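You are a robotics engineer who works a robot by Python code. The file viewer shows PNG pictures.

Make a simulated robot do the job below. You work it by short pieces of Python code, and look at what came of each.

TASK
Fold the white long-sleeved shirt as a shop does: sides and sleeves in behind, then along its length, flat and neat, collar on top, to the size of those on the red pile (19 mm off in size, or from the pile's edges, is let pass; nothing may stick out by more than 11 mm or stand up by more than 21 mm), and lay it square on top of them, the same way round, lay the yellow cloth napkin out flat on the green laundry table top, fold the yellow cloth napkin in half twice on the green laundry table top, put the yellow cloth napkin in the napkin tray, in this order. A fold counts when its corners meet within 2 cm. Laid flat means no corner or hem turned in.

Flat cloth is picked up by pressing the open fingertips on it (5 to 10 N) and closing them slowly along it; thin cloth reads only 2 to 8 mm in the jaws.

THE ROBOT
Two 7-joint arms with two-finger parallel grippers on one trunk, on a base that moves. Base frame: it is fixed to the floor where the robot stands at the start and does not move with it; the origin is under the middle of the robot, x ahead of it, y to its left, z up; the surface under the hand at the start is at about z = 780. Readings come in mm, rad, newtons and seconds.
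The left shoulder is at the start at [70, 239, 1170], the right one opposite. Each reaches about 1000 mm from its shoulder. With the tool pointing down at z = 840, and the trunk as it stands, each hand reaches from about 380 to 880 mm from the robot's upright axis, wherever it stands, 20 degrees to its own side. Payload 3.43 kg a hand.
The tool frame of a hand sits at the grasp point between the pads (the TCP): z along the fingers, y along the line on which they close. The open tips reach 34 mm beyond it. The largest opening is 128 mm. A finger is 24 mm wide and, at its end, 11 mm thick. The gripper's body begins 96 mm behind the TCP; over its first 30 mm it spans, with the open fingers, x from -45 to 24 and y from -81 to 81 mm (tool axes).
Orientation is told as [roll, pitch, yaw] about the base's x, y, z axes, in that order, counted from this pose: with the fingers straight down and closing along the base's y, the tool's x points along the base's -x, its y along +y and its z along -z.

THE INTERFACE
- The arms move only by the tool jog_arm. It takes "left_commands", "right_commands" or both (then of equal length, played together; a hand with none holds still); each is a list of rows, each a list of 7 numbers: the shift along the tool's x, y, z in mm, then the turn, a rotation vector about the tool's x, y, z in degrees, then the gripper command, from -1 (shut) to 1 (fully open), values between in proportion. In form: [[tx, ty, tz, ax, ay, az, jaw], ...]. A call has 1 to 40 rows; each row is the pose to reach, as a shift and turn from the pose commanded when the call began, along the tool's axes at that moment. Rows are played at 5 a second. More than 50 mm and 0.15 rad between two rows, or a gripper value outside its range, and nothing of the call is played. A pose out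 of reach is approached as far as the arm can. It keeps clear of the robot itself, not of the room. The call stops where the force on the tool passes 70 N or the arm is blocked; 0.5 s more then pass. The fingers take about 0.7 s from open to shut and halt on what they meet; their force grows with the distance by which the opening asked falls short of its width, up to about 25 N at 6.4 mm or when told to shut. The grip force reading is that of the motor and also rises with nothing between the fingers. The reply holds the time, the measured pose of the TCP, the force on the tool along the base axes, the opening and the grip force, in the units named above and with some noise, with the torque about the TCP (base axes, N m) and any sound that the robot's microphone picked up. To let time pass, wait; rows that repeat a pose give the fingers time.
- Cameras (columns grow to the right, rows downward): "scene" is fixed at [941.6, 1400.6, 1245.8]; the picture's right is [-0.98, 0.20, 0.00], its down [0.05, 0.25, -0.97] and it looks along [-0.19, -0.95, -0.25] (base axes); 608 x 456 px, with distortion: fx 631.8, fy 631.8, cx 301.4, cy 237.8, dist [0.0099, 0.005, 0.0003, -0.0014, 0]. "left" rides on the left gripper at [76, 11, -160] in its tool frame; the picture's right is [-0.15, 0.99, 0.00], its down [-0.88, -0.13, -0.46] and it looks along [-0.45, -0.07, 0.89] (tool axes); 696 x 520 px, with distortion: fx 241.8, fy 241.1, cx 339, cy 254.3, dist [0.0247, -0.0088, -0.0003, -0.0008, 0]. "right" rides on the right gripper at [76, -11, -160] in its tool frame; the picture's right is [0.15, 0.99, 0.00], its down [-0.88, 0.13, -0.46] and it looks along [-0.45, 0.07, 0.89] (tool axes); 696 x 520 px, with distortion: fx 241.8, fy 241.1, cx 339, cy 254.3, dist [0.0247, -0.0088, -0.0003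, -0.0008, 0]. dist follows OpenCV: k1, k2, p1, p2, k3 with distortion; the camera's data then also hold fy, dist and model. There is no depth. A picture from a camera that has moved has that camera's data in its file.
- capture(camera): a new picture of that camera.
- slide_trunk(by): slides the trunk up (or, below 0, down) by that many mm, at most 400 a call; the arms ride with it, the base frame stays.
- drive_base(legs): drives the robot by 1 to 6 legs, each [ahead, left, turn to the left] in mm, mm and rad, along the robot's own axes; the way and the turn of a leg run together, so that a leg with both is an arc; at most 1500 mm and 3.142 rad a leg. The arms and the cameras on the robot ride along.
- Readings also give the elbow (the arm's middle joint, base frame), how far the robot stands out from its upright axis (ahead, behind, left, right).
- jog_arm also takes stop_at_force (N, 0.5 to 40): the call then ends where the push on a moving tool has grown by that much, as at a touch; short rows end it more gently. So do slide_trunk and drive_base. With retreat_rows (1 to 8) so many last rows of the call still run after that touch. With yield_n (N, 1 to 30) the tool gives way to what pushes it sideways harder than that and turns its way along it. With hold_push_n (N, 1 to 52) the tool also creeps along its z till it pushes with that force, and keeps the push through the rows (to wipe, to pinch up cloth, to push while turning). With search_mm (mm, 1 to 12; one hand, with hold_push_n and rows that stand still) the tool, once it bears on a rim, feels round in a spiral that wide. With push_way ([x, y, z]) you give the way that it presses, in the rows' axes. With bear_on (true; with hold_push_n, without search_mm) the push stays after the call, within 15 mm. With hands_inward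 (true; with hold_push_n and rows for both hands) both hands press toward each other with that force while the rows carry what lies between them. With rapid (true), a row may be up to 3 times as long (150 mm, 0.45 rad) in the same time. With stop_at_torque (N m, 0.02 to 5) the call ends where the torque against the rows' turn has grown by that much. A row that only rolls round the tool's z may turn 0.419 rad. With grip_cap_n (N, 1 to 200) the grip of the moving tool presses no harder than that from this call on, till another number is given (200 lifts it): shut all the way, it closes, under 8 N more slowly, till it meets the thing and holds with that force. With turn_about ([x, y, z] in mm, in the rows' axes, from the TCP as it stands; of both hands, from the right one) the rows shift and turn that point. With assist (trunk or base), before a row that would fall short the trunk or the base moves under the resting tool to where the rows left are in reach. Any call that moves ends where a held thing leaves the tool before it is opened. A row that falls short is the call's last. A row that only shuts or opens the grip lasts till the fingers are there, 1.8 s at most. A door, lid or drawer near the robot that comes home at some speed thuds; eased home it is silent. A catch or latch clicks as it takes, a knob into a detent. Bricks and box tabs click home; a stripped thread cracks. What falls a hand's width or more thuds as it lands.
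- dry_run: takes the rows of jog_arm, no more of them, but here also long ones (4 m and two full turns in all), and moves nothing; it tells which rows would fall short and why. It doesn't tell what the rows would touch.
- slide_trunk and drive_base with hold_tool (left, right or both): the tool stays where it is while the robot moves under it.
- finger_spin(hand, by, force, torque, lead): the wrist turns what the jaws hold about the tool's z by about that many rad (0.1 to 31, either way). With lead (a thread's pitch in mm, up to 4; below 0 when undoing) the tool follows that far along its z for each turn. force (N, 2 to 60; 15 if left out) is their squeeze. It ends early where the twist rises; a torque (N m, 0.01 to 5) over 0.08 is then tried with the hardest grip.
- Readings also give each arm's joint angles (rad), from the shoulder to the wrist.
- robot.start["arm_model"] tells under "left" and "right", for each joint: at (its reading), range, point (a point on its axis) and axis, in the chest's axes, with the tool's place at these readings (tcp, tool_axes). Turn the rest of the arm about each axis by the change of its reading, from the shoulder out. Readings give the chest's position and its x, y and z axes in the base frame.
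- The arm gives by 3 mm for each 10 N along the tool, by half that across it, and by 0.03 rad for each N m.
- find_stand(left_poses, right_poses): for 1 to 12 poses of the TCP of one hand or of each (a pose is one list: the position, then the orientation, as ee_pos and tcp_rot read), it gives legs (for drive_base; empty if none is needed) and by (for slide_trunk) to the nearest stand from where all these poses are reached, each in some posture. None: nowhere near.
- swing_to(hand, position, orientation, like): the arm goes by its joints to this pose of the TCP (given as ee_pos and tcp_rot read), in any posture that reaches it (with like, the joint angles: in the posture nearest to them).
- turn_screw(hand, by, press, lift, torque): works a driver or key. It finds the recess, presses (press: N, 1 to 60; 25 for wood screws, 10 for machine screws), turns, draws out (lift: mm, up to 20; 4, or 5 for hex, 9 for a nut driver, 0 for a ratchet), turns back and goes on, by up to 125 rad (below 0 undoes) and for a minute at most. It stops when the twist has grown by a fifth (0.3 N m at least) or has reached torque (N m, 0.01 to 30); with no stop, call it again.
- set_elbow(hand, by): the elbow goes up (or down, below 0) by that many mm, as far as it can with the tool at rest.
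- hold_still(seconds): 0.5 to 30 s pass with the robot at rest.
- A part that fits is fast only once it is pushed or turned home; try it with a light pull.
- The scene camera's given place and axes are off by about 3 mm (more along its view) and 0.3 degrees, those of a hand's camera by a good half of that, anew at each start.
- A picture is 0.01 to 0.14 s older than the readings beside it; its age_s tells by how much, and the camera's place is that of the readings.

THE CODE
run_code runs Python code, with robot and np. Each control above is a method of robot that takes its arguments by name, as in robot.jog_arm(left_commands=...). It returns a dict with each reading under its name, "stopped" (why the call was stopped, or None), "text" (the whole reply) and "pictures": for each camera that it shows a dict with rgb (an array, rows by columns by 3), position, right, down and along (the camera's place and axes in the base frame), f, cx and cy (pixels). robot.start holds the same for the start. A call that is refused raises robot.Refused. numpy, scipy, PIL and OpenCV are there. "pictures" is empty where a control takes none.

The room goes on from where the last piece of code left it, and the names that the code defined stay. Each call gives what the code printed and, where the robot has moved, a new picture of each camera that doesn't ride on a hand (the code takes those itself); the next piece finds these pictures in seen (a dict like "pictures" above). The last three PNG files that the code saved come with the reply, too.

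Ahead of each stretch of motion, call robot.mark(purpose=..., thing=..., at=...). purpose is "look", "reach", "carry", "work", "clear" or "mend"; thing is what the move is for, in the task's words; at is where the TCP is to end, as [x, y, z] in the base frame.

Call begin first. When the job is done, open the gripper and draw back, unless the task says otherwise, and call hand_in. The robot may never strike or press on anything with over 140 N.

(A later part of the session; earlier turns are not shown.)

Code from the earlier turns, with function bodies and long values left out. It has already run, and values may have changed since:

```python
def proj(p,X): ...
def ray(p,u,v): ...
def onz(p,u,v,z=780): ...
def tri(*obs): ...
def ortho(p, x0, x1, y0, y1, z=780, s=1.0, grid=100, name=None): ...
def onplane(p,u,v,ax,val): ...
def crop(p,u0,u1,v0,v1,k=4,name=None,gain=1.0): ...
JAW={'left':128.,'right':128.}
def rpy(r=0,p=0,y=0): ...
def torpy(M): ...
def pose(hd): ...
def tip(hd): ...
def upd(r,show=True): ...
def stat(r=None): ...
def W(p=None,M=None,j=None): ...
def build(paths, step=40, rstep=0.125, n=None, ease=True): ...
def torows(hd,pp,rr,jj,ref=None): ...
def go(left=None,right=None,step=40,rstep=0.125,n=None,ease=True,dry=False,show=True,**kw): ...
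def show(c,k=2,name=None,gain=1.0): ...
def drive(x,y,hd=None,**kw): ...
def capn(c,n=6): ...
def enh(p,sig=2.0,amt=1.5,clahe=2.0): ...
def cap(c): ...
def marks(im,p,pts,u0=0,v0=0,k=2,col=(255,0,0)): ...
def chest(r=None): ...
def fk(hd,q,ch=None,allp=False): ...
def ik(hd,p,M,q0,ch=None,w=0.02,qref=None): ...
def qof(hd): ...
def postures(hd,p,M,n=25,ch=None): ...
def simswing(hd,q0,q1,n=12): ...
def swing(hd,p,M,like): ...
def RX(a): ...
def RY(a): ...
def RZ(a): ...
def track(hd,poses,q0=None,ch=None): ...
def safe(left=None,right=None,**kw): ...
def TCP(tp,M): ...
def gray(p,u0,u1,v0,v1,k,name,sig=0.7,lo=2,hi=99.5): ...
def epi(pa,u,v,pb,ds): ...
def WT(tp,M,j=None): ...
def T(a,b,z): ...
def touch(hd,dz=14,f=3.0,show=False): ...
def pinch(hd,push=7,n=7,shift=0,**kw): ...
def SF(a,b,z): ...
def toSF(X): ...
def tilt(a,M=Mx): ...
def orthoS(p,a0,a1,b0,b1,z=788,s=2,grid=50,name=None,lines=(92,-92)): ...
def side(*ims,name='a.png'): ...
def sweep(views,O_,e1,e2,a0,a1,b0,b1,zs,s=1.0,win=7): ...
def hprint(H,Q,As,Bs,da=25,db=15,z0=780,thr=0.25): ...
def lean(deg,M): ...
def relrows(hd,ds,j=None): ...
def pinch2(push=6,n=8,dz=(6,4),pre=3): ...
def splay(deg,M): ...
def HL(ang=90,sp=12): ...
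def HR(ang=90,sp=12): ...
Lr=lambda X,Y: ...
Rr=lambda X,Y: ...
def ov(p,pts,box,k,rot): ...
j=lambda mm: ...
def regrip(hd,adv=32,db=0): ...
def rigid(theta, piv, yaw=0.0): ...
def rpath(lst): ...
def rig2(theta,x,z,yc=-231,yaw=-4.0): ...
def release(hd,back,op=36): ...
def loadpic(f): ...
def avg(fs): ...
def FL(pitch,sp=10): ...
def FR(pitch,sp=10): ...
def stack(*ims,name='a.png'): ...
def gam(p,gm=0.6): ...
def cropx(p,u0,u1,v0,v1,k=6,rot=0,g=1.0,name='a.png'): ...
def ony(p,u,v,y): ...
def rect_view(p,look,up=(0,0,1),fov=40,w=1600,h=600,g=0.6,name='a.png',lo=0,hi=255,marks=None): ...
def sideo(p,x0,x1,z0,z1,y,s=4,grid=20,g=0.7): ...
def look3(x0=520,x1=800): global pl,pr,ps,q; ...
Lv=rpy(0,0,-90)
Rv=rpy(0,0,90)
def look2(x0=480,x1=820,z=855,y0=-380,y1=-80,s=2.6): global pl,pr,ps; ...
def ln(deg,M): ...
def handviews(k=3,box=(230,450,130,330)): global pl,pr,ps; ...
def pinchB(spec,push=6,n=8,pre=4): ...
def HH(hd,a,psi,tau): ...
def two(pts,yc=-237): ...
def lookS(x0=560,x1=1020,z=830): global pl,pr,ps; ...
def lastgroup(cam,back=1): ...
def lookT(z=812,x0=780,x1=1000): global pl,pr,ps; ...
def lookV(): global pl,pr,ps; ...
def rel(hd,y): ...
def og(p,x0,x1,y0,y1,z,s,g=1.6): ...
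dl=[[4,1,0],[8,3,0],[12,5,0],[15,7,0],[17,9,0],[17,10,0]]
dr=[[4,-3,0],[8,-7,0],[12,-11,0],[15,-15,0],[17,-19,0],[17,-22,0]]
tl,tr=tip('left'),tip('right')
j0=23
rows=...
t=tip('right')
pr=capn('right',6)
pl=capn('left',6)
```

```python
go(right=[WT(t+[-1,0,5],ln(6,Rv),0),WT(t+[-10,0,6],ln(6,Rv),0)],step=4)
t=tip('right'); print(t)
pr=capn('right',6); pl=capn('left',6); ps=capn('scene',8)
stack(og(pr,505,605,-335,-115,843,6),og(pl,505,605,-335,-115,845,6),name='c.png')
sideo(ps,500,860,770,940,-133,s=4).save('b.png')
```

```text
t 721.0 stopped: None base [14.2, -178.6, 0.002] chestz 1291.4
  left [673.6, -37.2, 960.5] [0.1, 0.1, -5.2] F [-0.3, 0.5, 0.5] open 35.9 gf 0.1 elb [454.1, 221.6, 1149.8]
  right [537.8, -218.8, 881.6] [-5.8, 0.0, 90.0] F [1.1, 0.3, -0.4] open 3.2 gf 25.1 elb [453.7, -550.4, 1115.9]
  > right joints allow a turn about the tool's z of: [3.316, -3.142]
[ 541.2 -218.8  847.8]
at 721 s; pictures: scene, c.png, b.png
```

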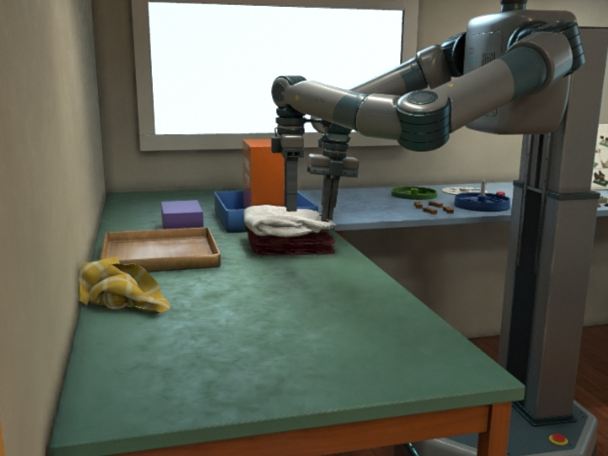

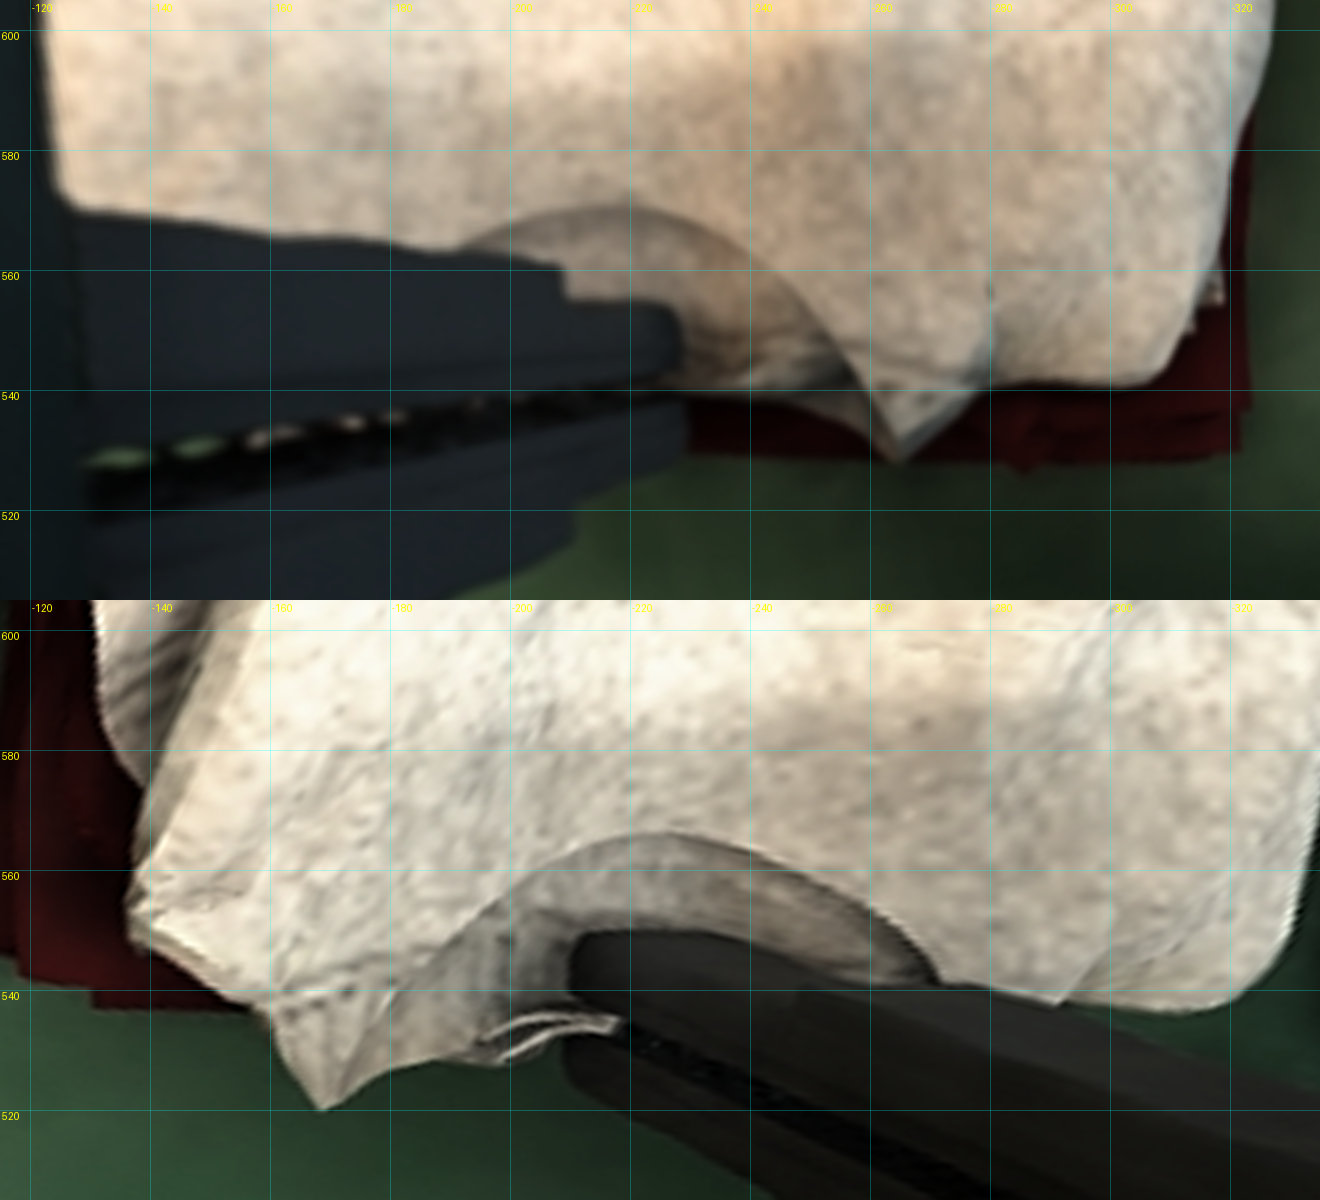

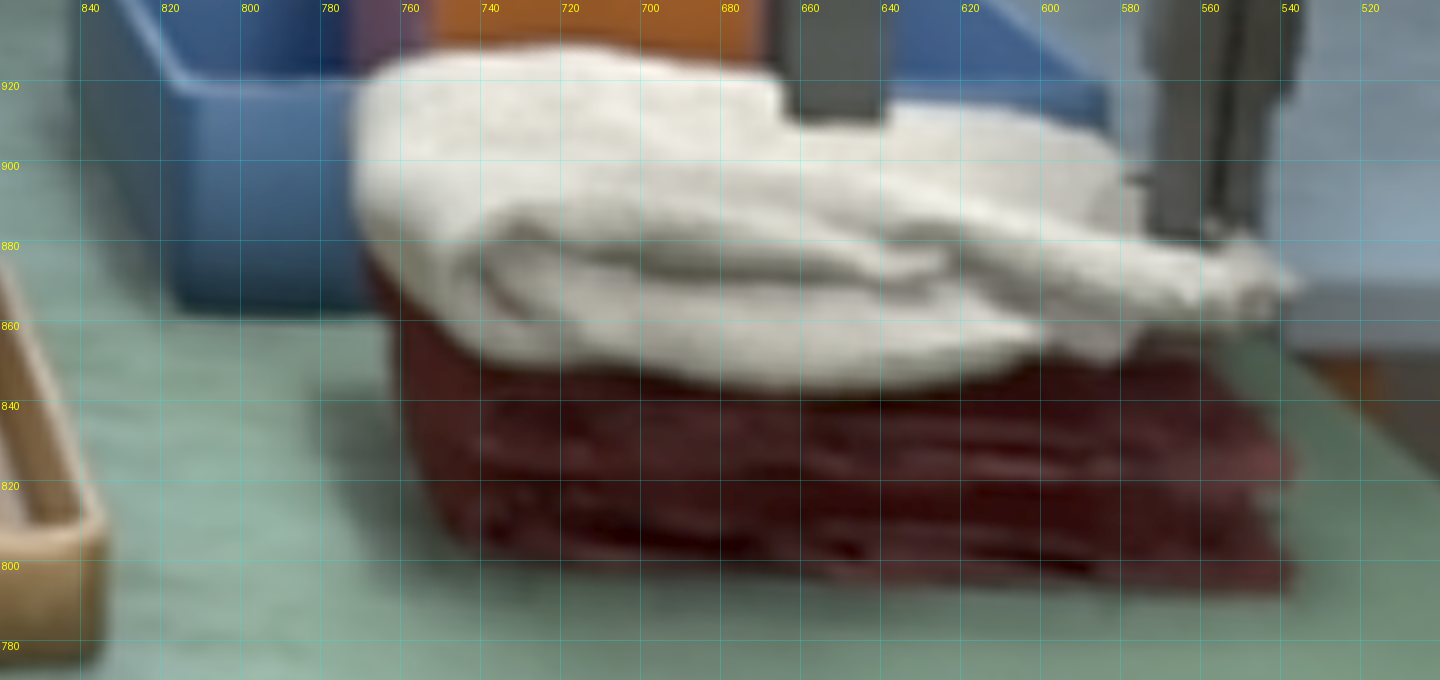

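```python
go(right=[WT(t+[9,0,-1],ln(6,Rv),0),WT(t+[14,0,-3],ln(6,Rv),0),WT(t+[8,0,-2],ln(6,Rv),18),WT(t+[4,0,22],ln(6,Rv),24)],step=6,show=False)
robot.mark(purpose='mend',thing='white long-sleeved shirt',at=[548,-156,880])
safe(left=[WT([620,-90,925],rpy(0,0,-55),34),WT([560,-152,895],ln(14,Lv),34)],right=[WT([548,-270,892],ln(10,Rv),30),WT([556,-308,895],ln(14,Rv),34)],step=30)
pr=capn('right',6); pl=capn('left',6)
side(og(pl,505,605,-230,-110,845,6),og(pr,505,605,-350,-230,845,6),name='c.png')
```

```text
dry 14 every row is in reach
t 727.5 stopped: None base [14.2, -178.6, 0.002] chestz 1291.7
  left [549.9, -151.6, 925.4] [14.3, 0.3, -90.0] F [-0.1, 0.8, 0.6] open 34.1 gf 0.0 elb [464.6, 183.6, 1141.1]
  right [548.7, -308.2, 927.6] [-14.1, 0.3, 90.0] F [0.4, 0.2, -0.4] open 34.2 gf 0.1 elb [422.4, -638.3, 1149.7]
  > left joints allow a turn about the tool's z of: [3.316, -3.316]
  > right joints allow a turn about the tool's z of: [3.491, -3.316]
at 728 s; pictures: scene, c.png
```

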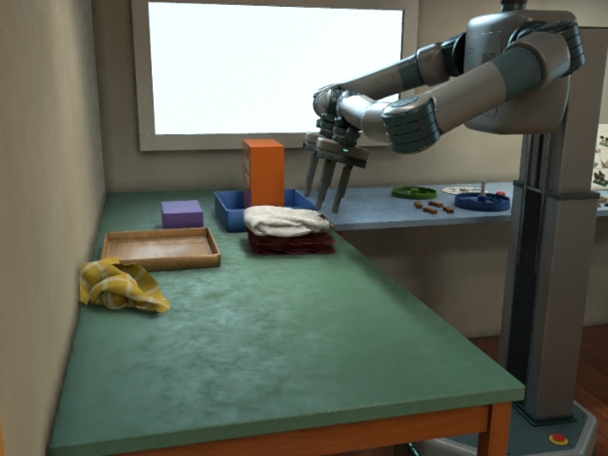

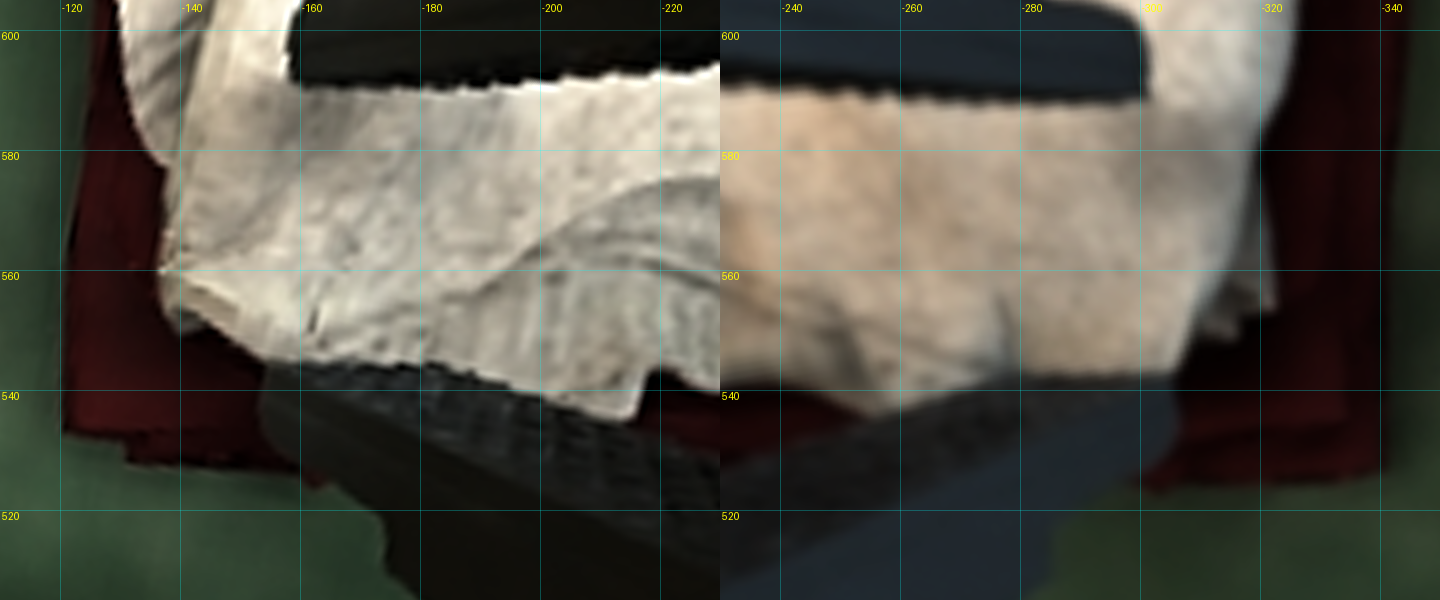

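```python
safe(left=WT([550,-152,853],ln(17,Lv),36),right=WT([550,-309,853],ln(17,Rv),36),step=16,show=False)
print(tip('left'),tip('right'))
r=pinchB({'left':(0,11,7),'right':(0,11,-7)},push=8,n=8)
print(tip('left'),tip('right'))
pr=capn('right',6); pl=capn('left',6)
side(og(pl,505,605,-230,-110,842,6),og(pr,505,605,-350,-230,842,6),name='c.png')
```

```text
dry 4 every row is in reach
[ 551.  -154.3  854.6] [ 548.9 -306.4  852. ]
t 738.5 stopped: None base [14.2, -178.6, 0.002] chestz 1292.5
  left [551.8, -154.1, 875.2] [17.0, -0.6, -89.8] F [-1.9, 0.4, 7.5] open 7.6 gf 14.2 elb [452.3, 184.7, 1112.6]
  right [551.9, -307.3, 876.3] [-17.6, -0.3, 90.0] F [3.2, -0.6, 9.2] open 7.0 gf 15.4 elb [408.8, -636.5, 1121.6]
  > left joints allow a turn about the tool's z of: [3.665, -3.665]
  > right joints allow a turn about the tool's z of: [3.84, -3.491]
[ 561.8 -154.4  842.7] [ 562.2 -307.1  843.9]
at 739 s; pictures: scene, c.png
```

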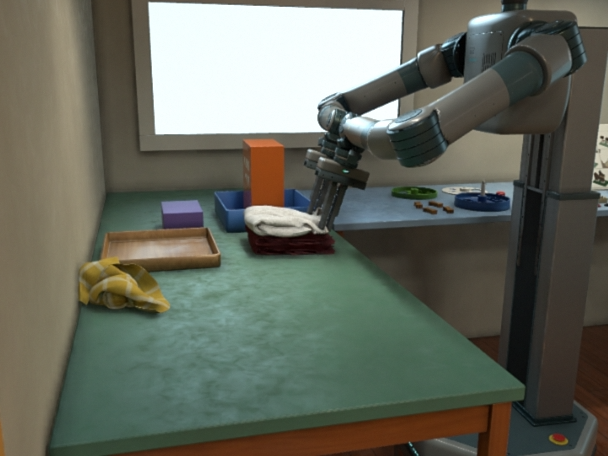

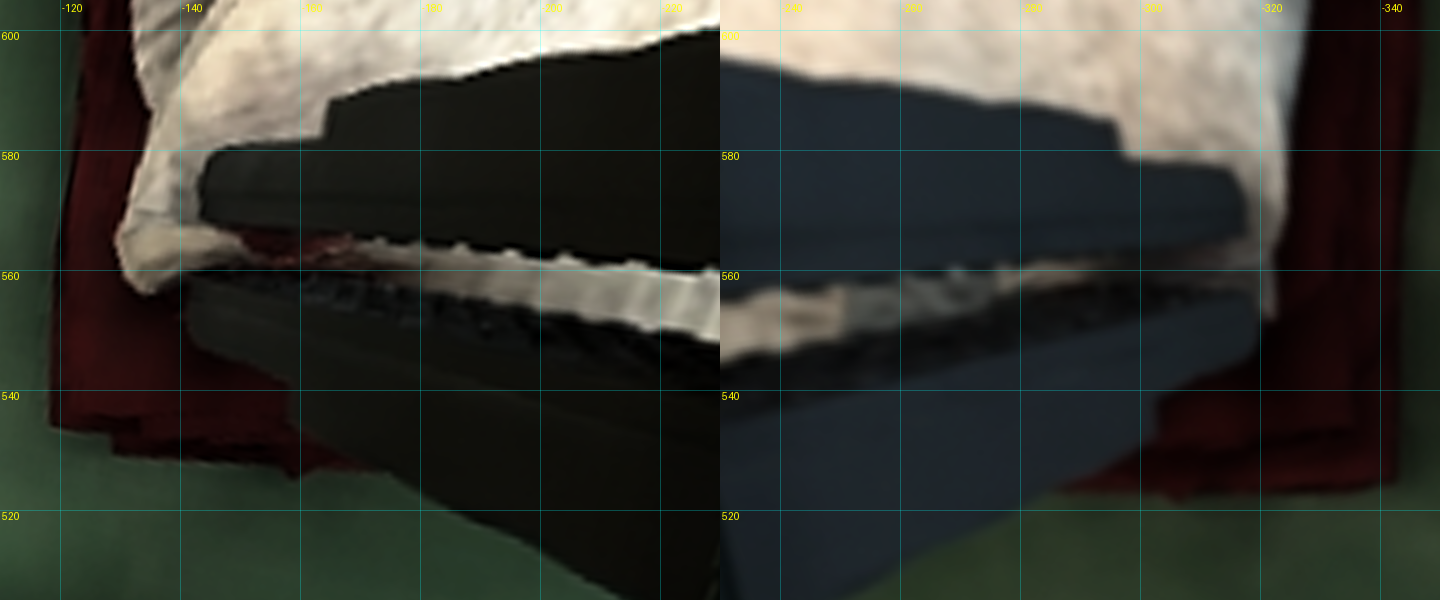

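```python
tl,tr=tip('left'),tip('right')
go(left=[WT(tl+[-1,0,6],ln(17,Lv),0),WT(tl+[-9,0,9],ln(17,Lv),0)],right=[WT(tr+[-1,0,6],ln(17,Rv),0),WT(tr+[-9,0,9],ln(17,Rv),0)],step=4)
print(tip('left'),tip('right'))
pr=capn('right',8); pl=capn('left',8); ps=capn('scene',10)
side(og(pl,505,605,-230,-110,842,6,g=1.0),og(pr,505,605,-350,-230,842,6,g=0.8),name='c.png')
sideo(ps,500,780,790,930,-133,s=5).save('b.png')
```

```text
t 740.1 stopped: None base [14.2, -178.6, 0.002] chestz 1291.1
  left [544.3, -153.7, 882.2] [17.2, 0.2, -89.8] F [1.0, -0.2, 0.9] open 6.6 gf 11.7 elb [453.5, 182.0, 1116.6]
  right [542.5, -306.8, 882.1] [-16.5, 0.2, 89.9] F [1.8, -0.5, 3.4] open 4.1 gf 25.2 elb [406.9, -638.5, 1119.5]
  > left joints allow a turn about the tool's z of: [3.665, -3.491]
  > right joints allow a turn about the tool's z of: [3.665, -3.491]
[ 554.3 -153.6  849.7] [ 552.2 -306.9  849.5]
at 740 s; pictures: scene, c.png, b.png
```

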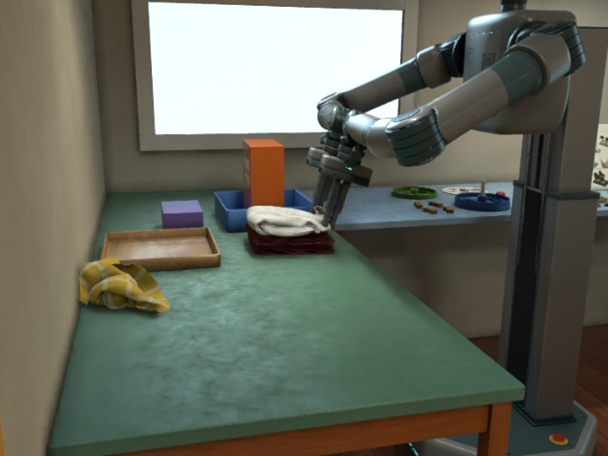

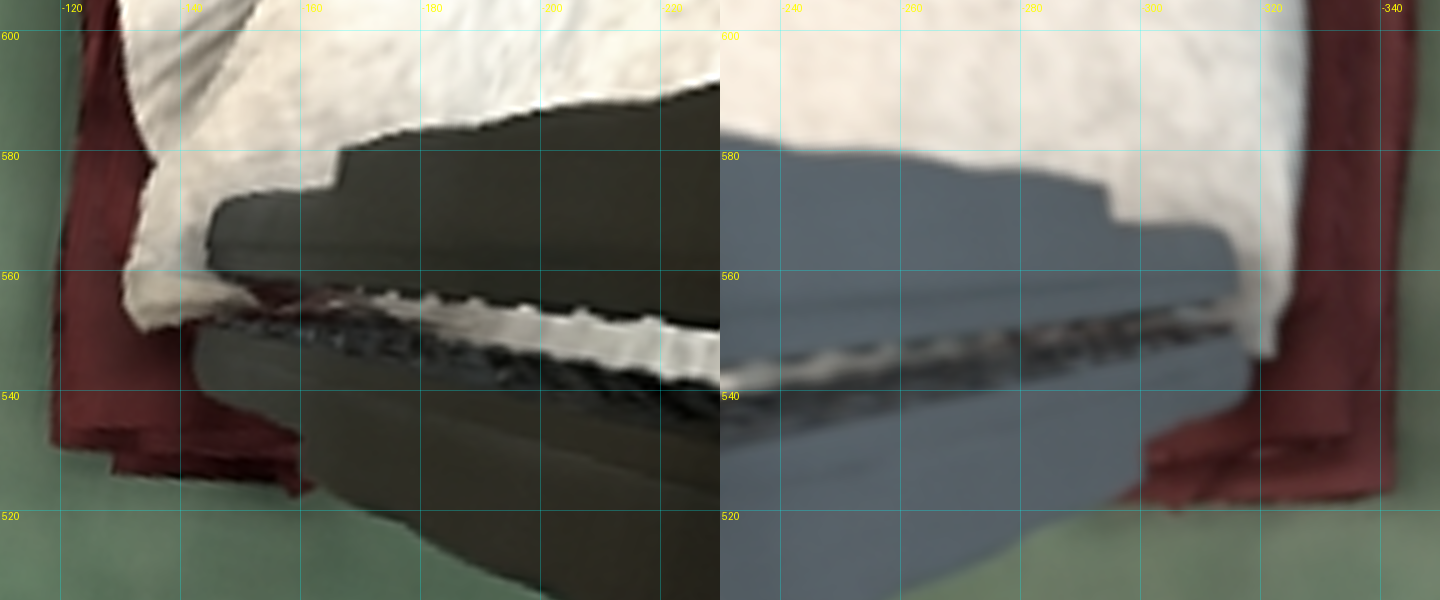

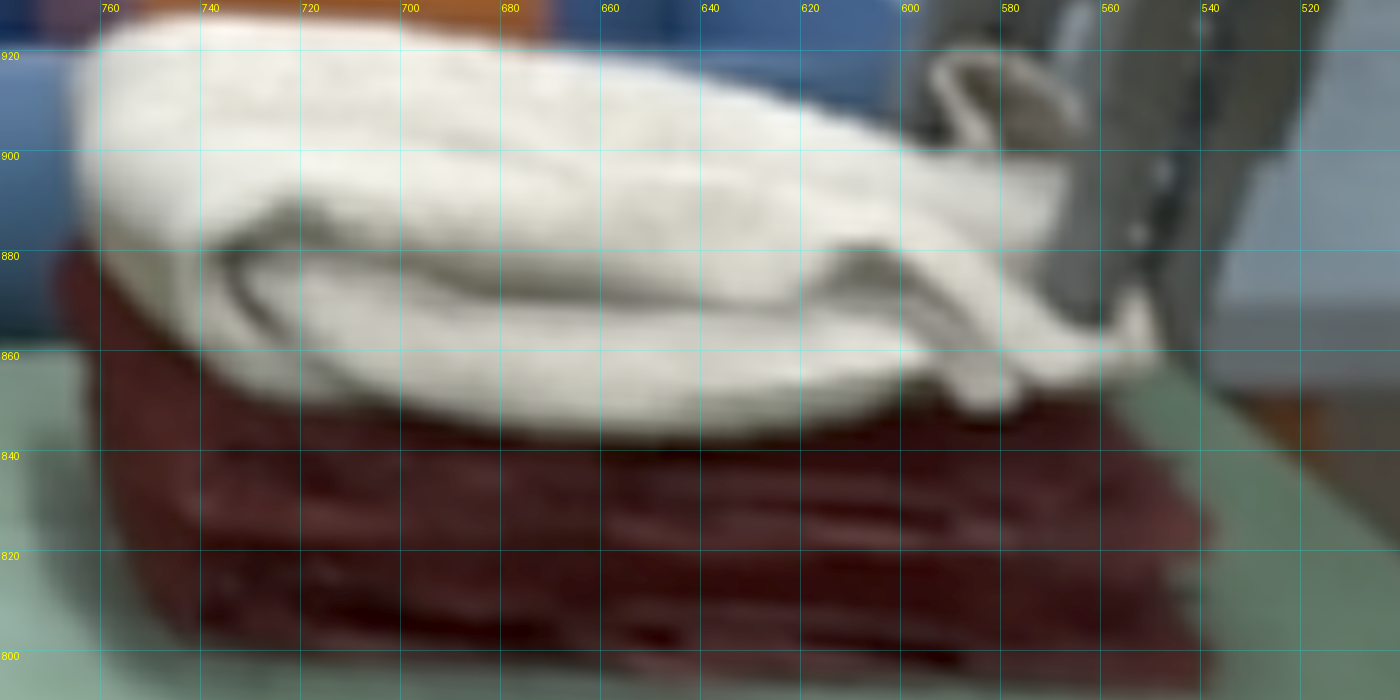

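```python
tl,tr=tip('left'),tip('right')
go(left=[WT(tl+[-8,0,0],ln(17,Lv),0),WT(tl+[-6,0,14],ln(17,Lv),0)],right=[WT(tr+[-8,0,0],ln(17,Rv),0),WT(tr+[-6,0,14],ln(17,Rv),0)],step=5)
print(tip('left'),tip('right'))
pr=capn('right',8); pl=capn('left',8); ps=capn('scene',10)
side(og(pl,505,605,-230,-110,842,6,g=1.0),og(pr,505,605,-350,-230,842,6,g=0.8),name='c.png')
sideo(ps,500,780,790,930,-133,s=5).save('b.png')
```

```text
t 742.1 stopped: None base [14.1, -178.6, 0.002] chestz 1291.1
  left [539.3, -153.9, 894.4] [16.6, 0.2, -90.4] F [0.1, 0.0, -0.3] open 6.3 gf 10.9 elb [456.0, 182.1, 1121.5]
  right [536.8, -307.7, 896.5] [-16.7, -0.1, 89.8] F [-0.1, -0.8, 0.1] open 3.4 gf 25.2 elb [410.2, -640.9, 1128.5]
  > left joints allow a turn about the tool's z of: [3.665, -3.491]
  > right joints allow a turn about the tool's z of: [3.491, -3.491]
[ 549.  -153.8  861.8] [ 546.6 -307.7  863.9]
at 742 s; pictures: scene, c.png, b.png
```

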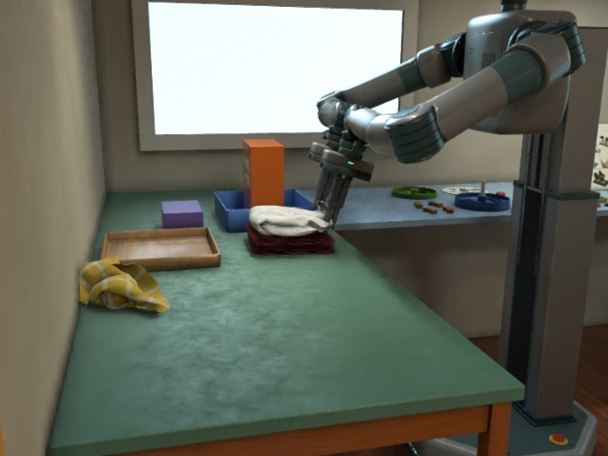

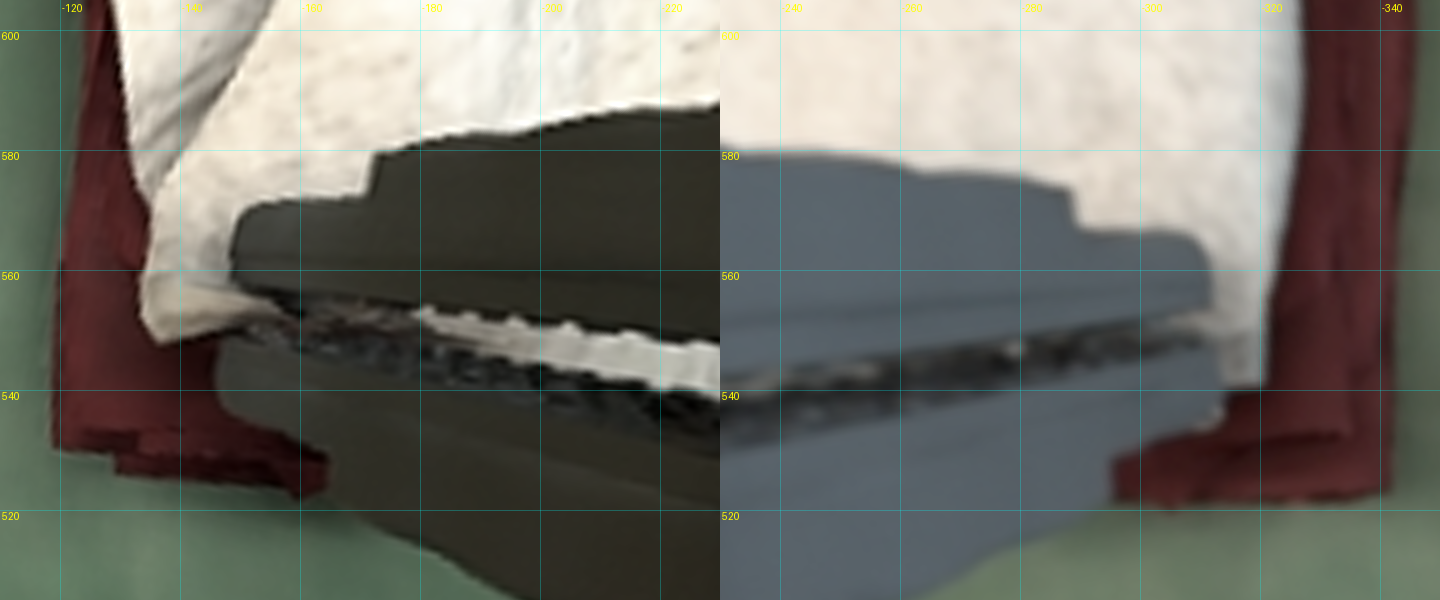

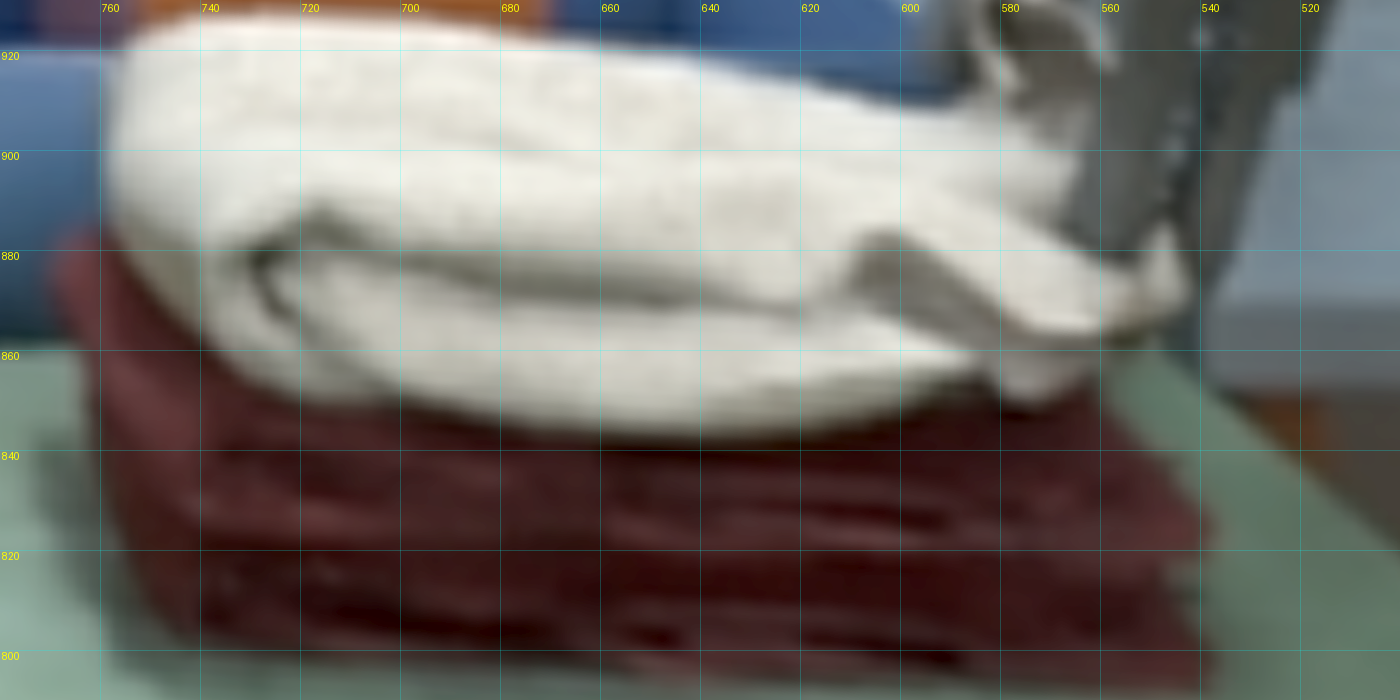

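```python
tl,tr=tip('left'),tip('right')
def relA(t,M0,y): return [WT([t[0]+1,t[1],851],ln(17,M0),0),WT([t[0]-3,t[1],852],ln(17,M0),26),WT([t[0]-8,t[1],872],ln(14,M0),32),WT([590,y,930],M0,120)]
A=relA(tl,Lv,-128); B=relA(tr,Rv,-325)
go(left=A[:3],right=B[:3],step=8,show=False); go(left=A[3:],right=B[3:],step=26)
look2(500,790,z=850,s=2.6)
stack(og(pl,505,605,-335,-115,848,7),og(pr,505,605,-335,-115,848,7),name='c.png')
```

```text
t 745.5 stopped: None base [14.2, -178.6, 0.002] chestz 1290.9
  left [590.3, -127.5, 964.8] [0.1, 0.2, -90.1] F [-0.4, -0.2, 0.6] open 119.6 gf 0.0 elb [474.0, 191.7, 1173.5]
  right [589.0, -324.7, 966.4] [0.3, 0.1, 90.2] F [-0.5, 0.4, 0.0] open 120.4 gf 0.0 elb [442.1, -626.4, 1180.5]
  > left joints allow a turn about the tool's z of: [2.793, -3.316]
  > right joints allow a turn about the tool's z of: [3.491, -2.618]
at 745 s; pictures: scene, b.png, a.png, c.png
```

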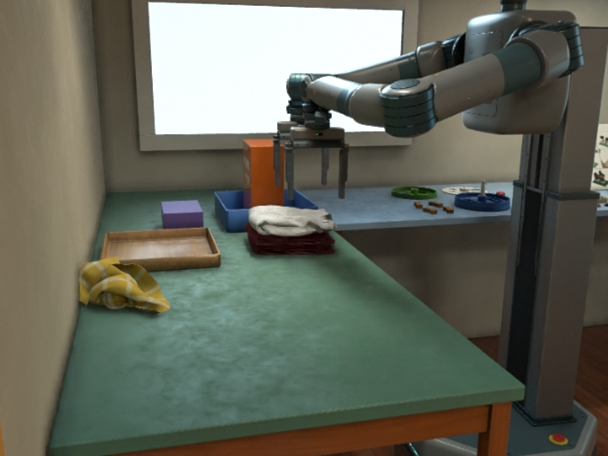

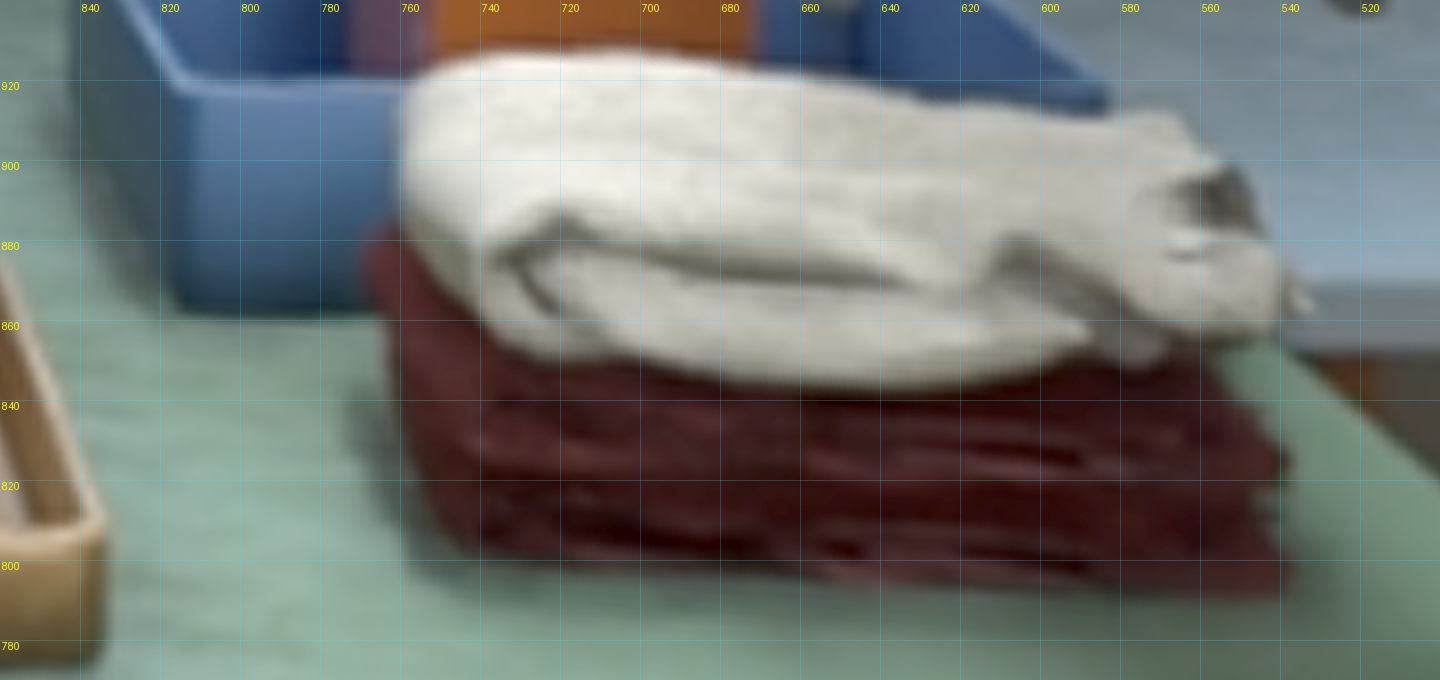

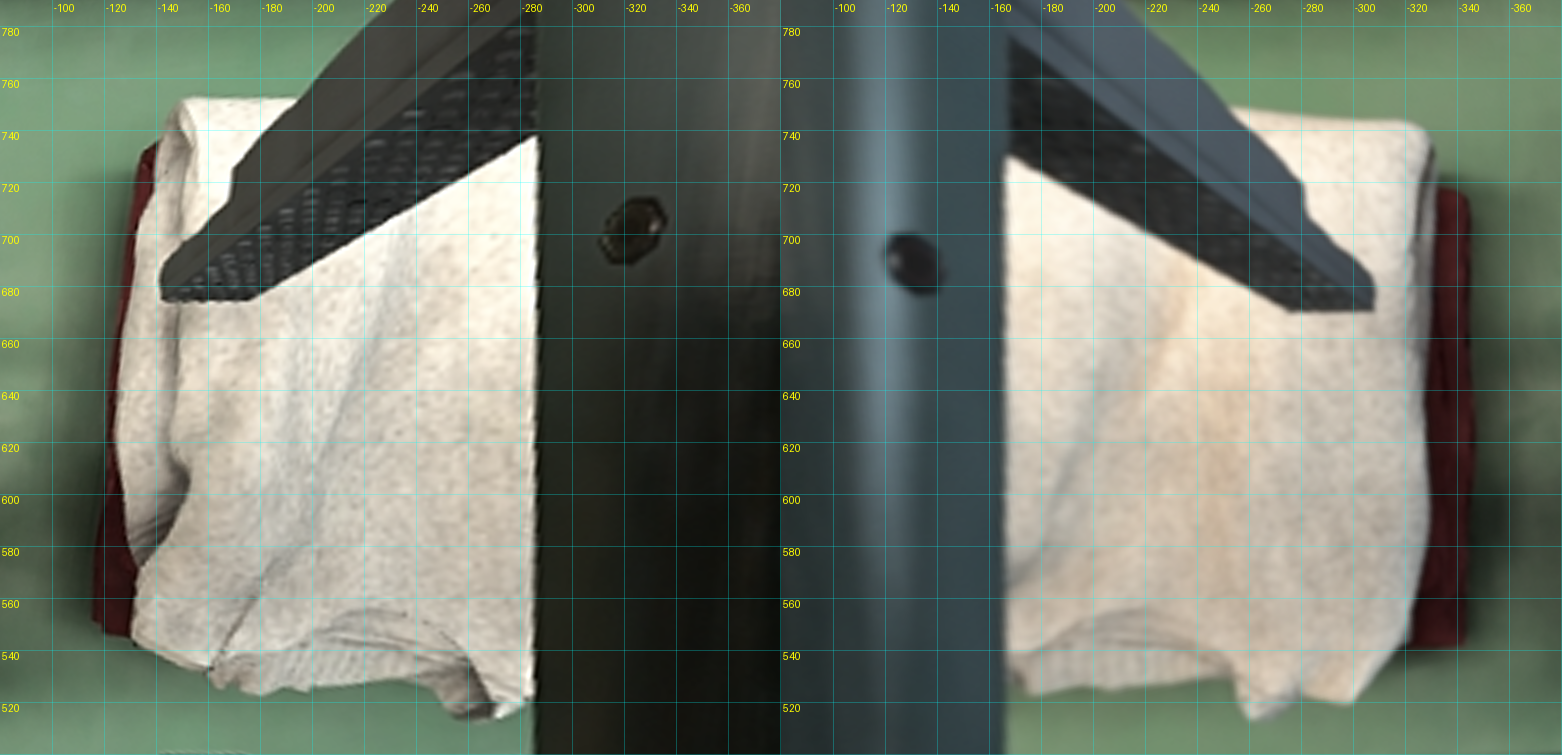

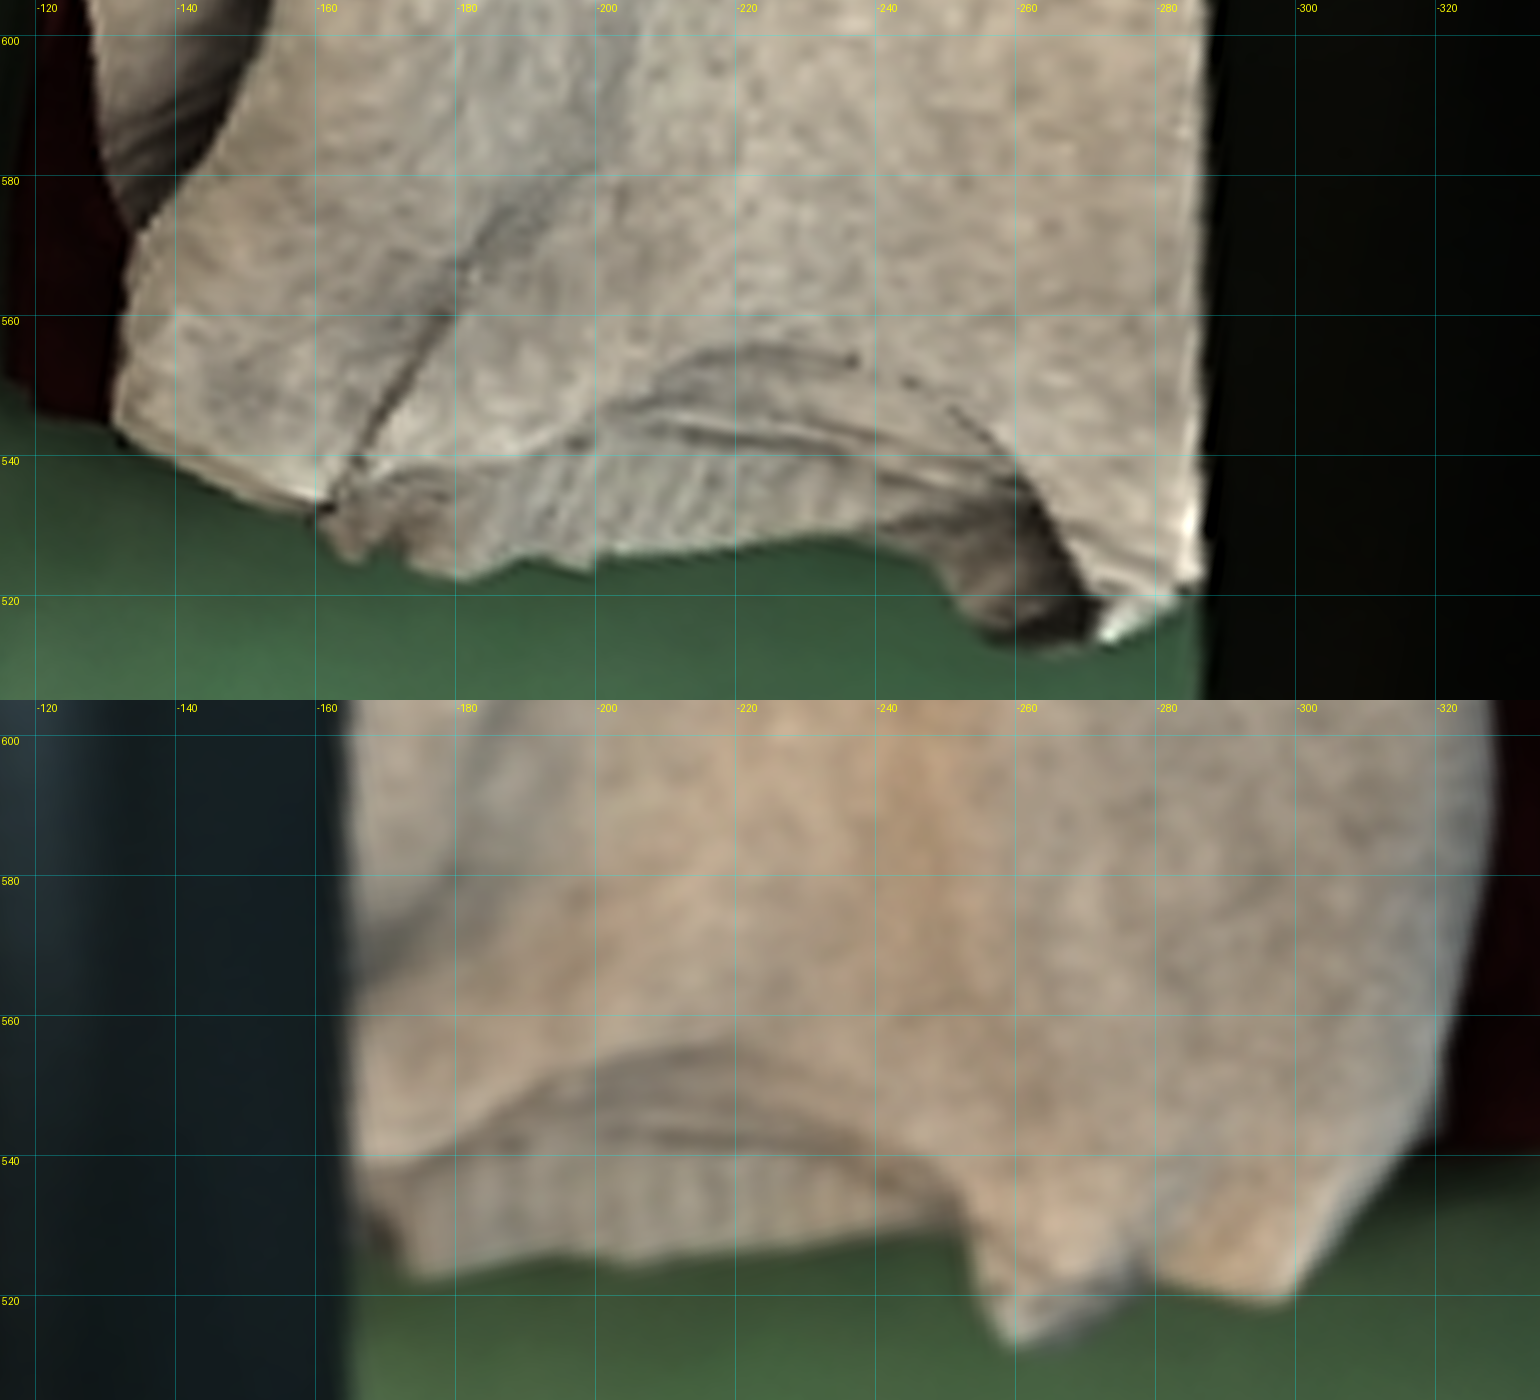

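```python
robot.mark(purpose='mend',thing='white long-sleeved shirt',at=[572,-152,882])
safe(left=[WT([560,-152,890],Lv,20),WT([555,-156,856],Lv,2)],right=[WT([556,-300,890],Rv,20),WT([550,-293,857],Rv,2)],step=24,show=False)
print(tip('left'),tip('right'))
pre=[[0,0,-4],[0,0,-7],[0,0,-8],[0,0,-8]]
dl=pre+[[18*k/7,4*k/7,-8] for k in range(1,8)]; dr=pre+[[28*k/7,-8*k/7,-8] for k in range(1,8)]
r=upd(robot.jog_arm(left_commands=relrows('left',dl,2),right_commands=relrows('right',dr,2),hold_push_n=2.5))
tl,tr=tip('left'),tip('right'); print(tl,tr)
safe(left=[WT(tl+[0,0,35],Lv,2),WT([600,-128,935],Lv,120)],right=[WT(tr+[0,0,35],Rv,2),WT([600,-325,935],Rv,120)],step=24,show=False)
look2(500,790,z=850,s=2.6)
stack(og(pl,505,605,-335,-115,848,7),og(pr,505,605,-335,-115,848,7),name='c.png')
```

```text
dry 5 every row is in reach
[ 553.  -157.5  856.8] [ 551.5 -293.9  857.1]
t 749.8 stopped: None base [14.2, -178.6, 0.002] chestz 1291.7
  left [572.1, -154.3, 880.8] [-0.2, 0.1, -90.1] F [-1.9, 0.2, 1.8] open 0.0 gf 17.6 elb [463.6, 167.9, 1124.5]
  right [578.9, -301.0, 882.9] [-0.1, 0.1, 89.9] F [-0.3, 0.7, 2.5] open 0.0 gf 19.3 elb [433.1, -607.2, 1134.6]
  > left joints allow a turn about the tool's z of: [2.793, -3.491]
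  > right joints allow a turn about the tool's z of: [3.665, -2.793]
[ 572.  -154.2  846.8] [ 578.9 -301.   848.9]
dry 6 every row is in reach
at 752 s; pictures: scene, b.png, a.png, c.png
```

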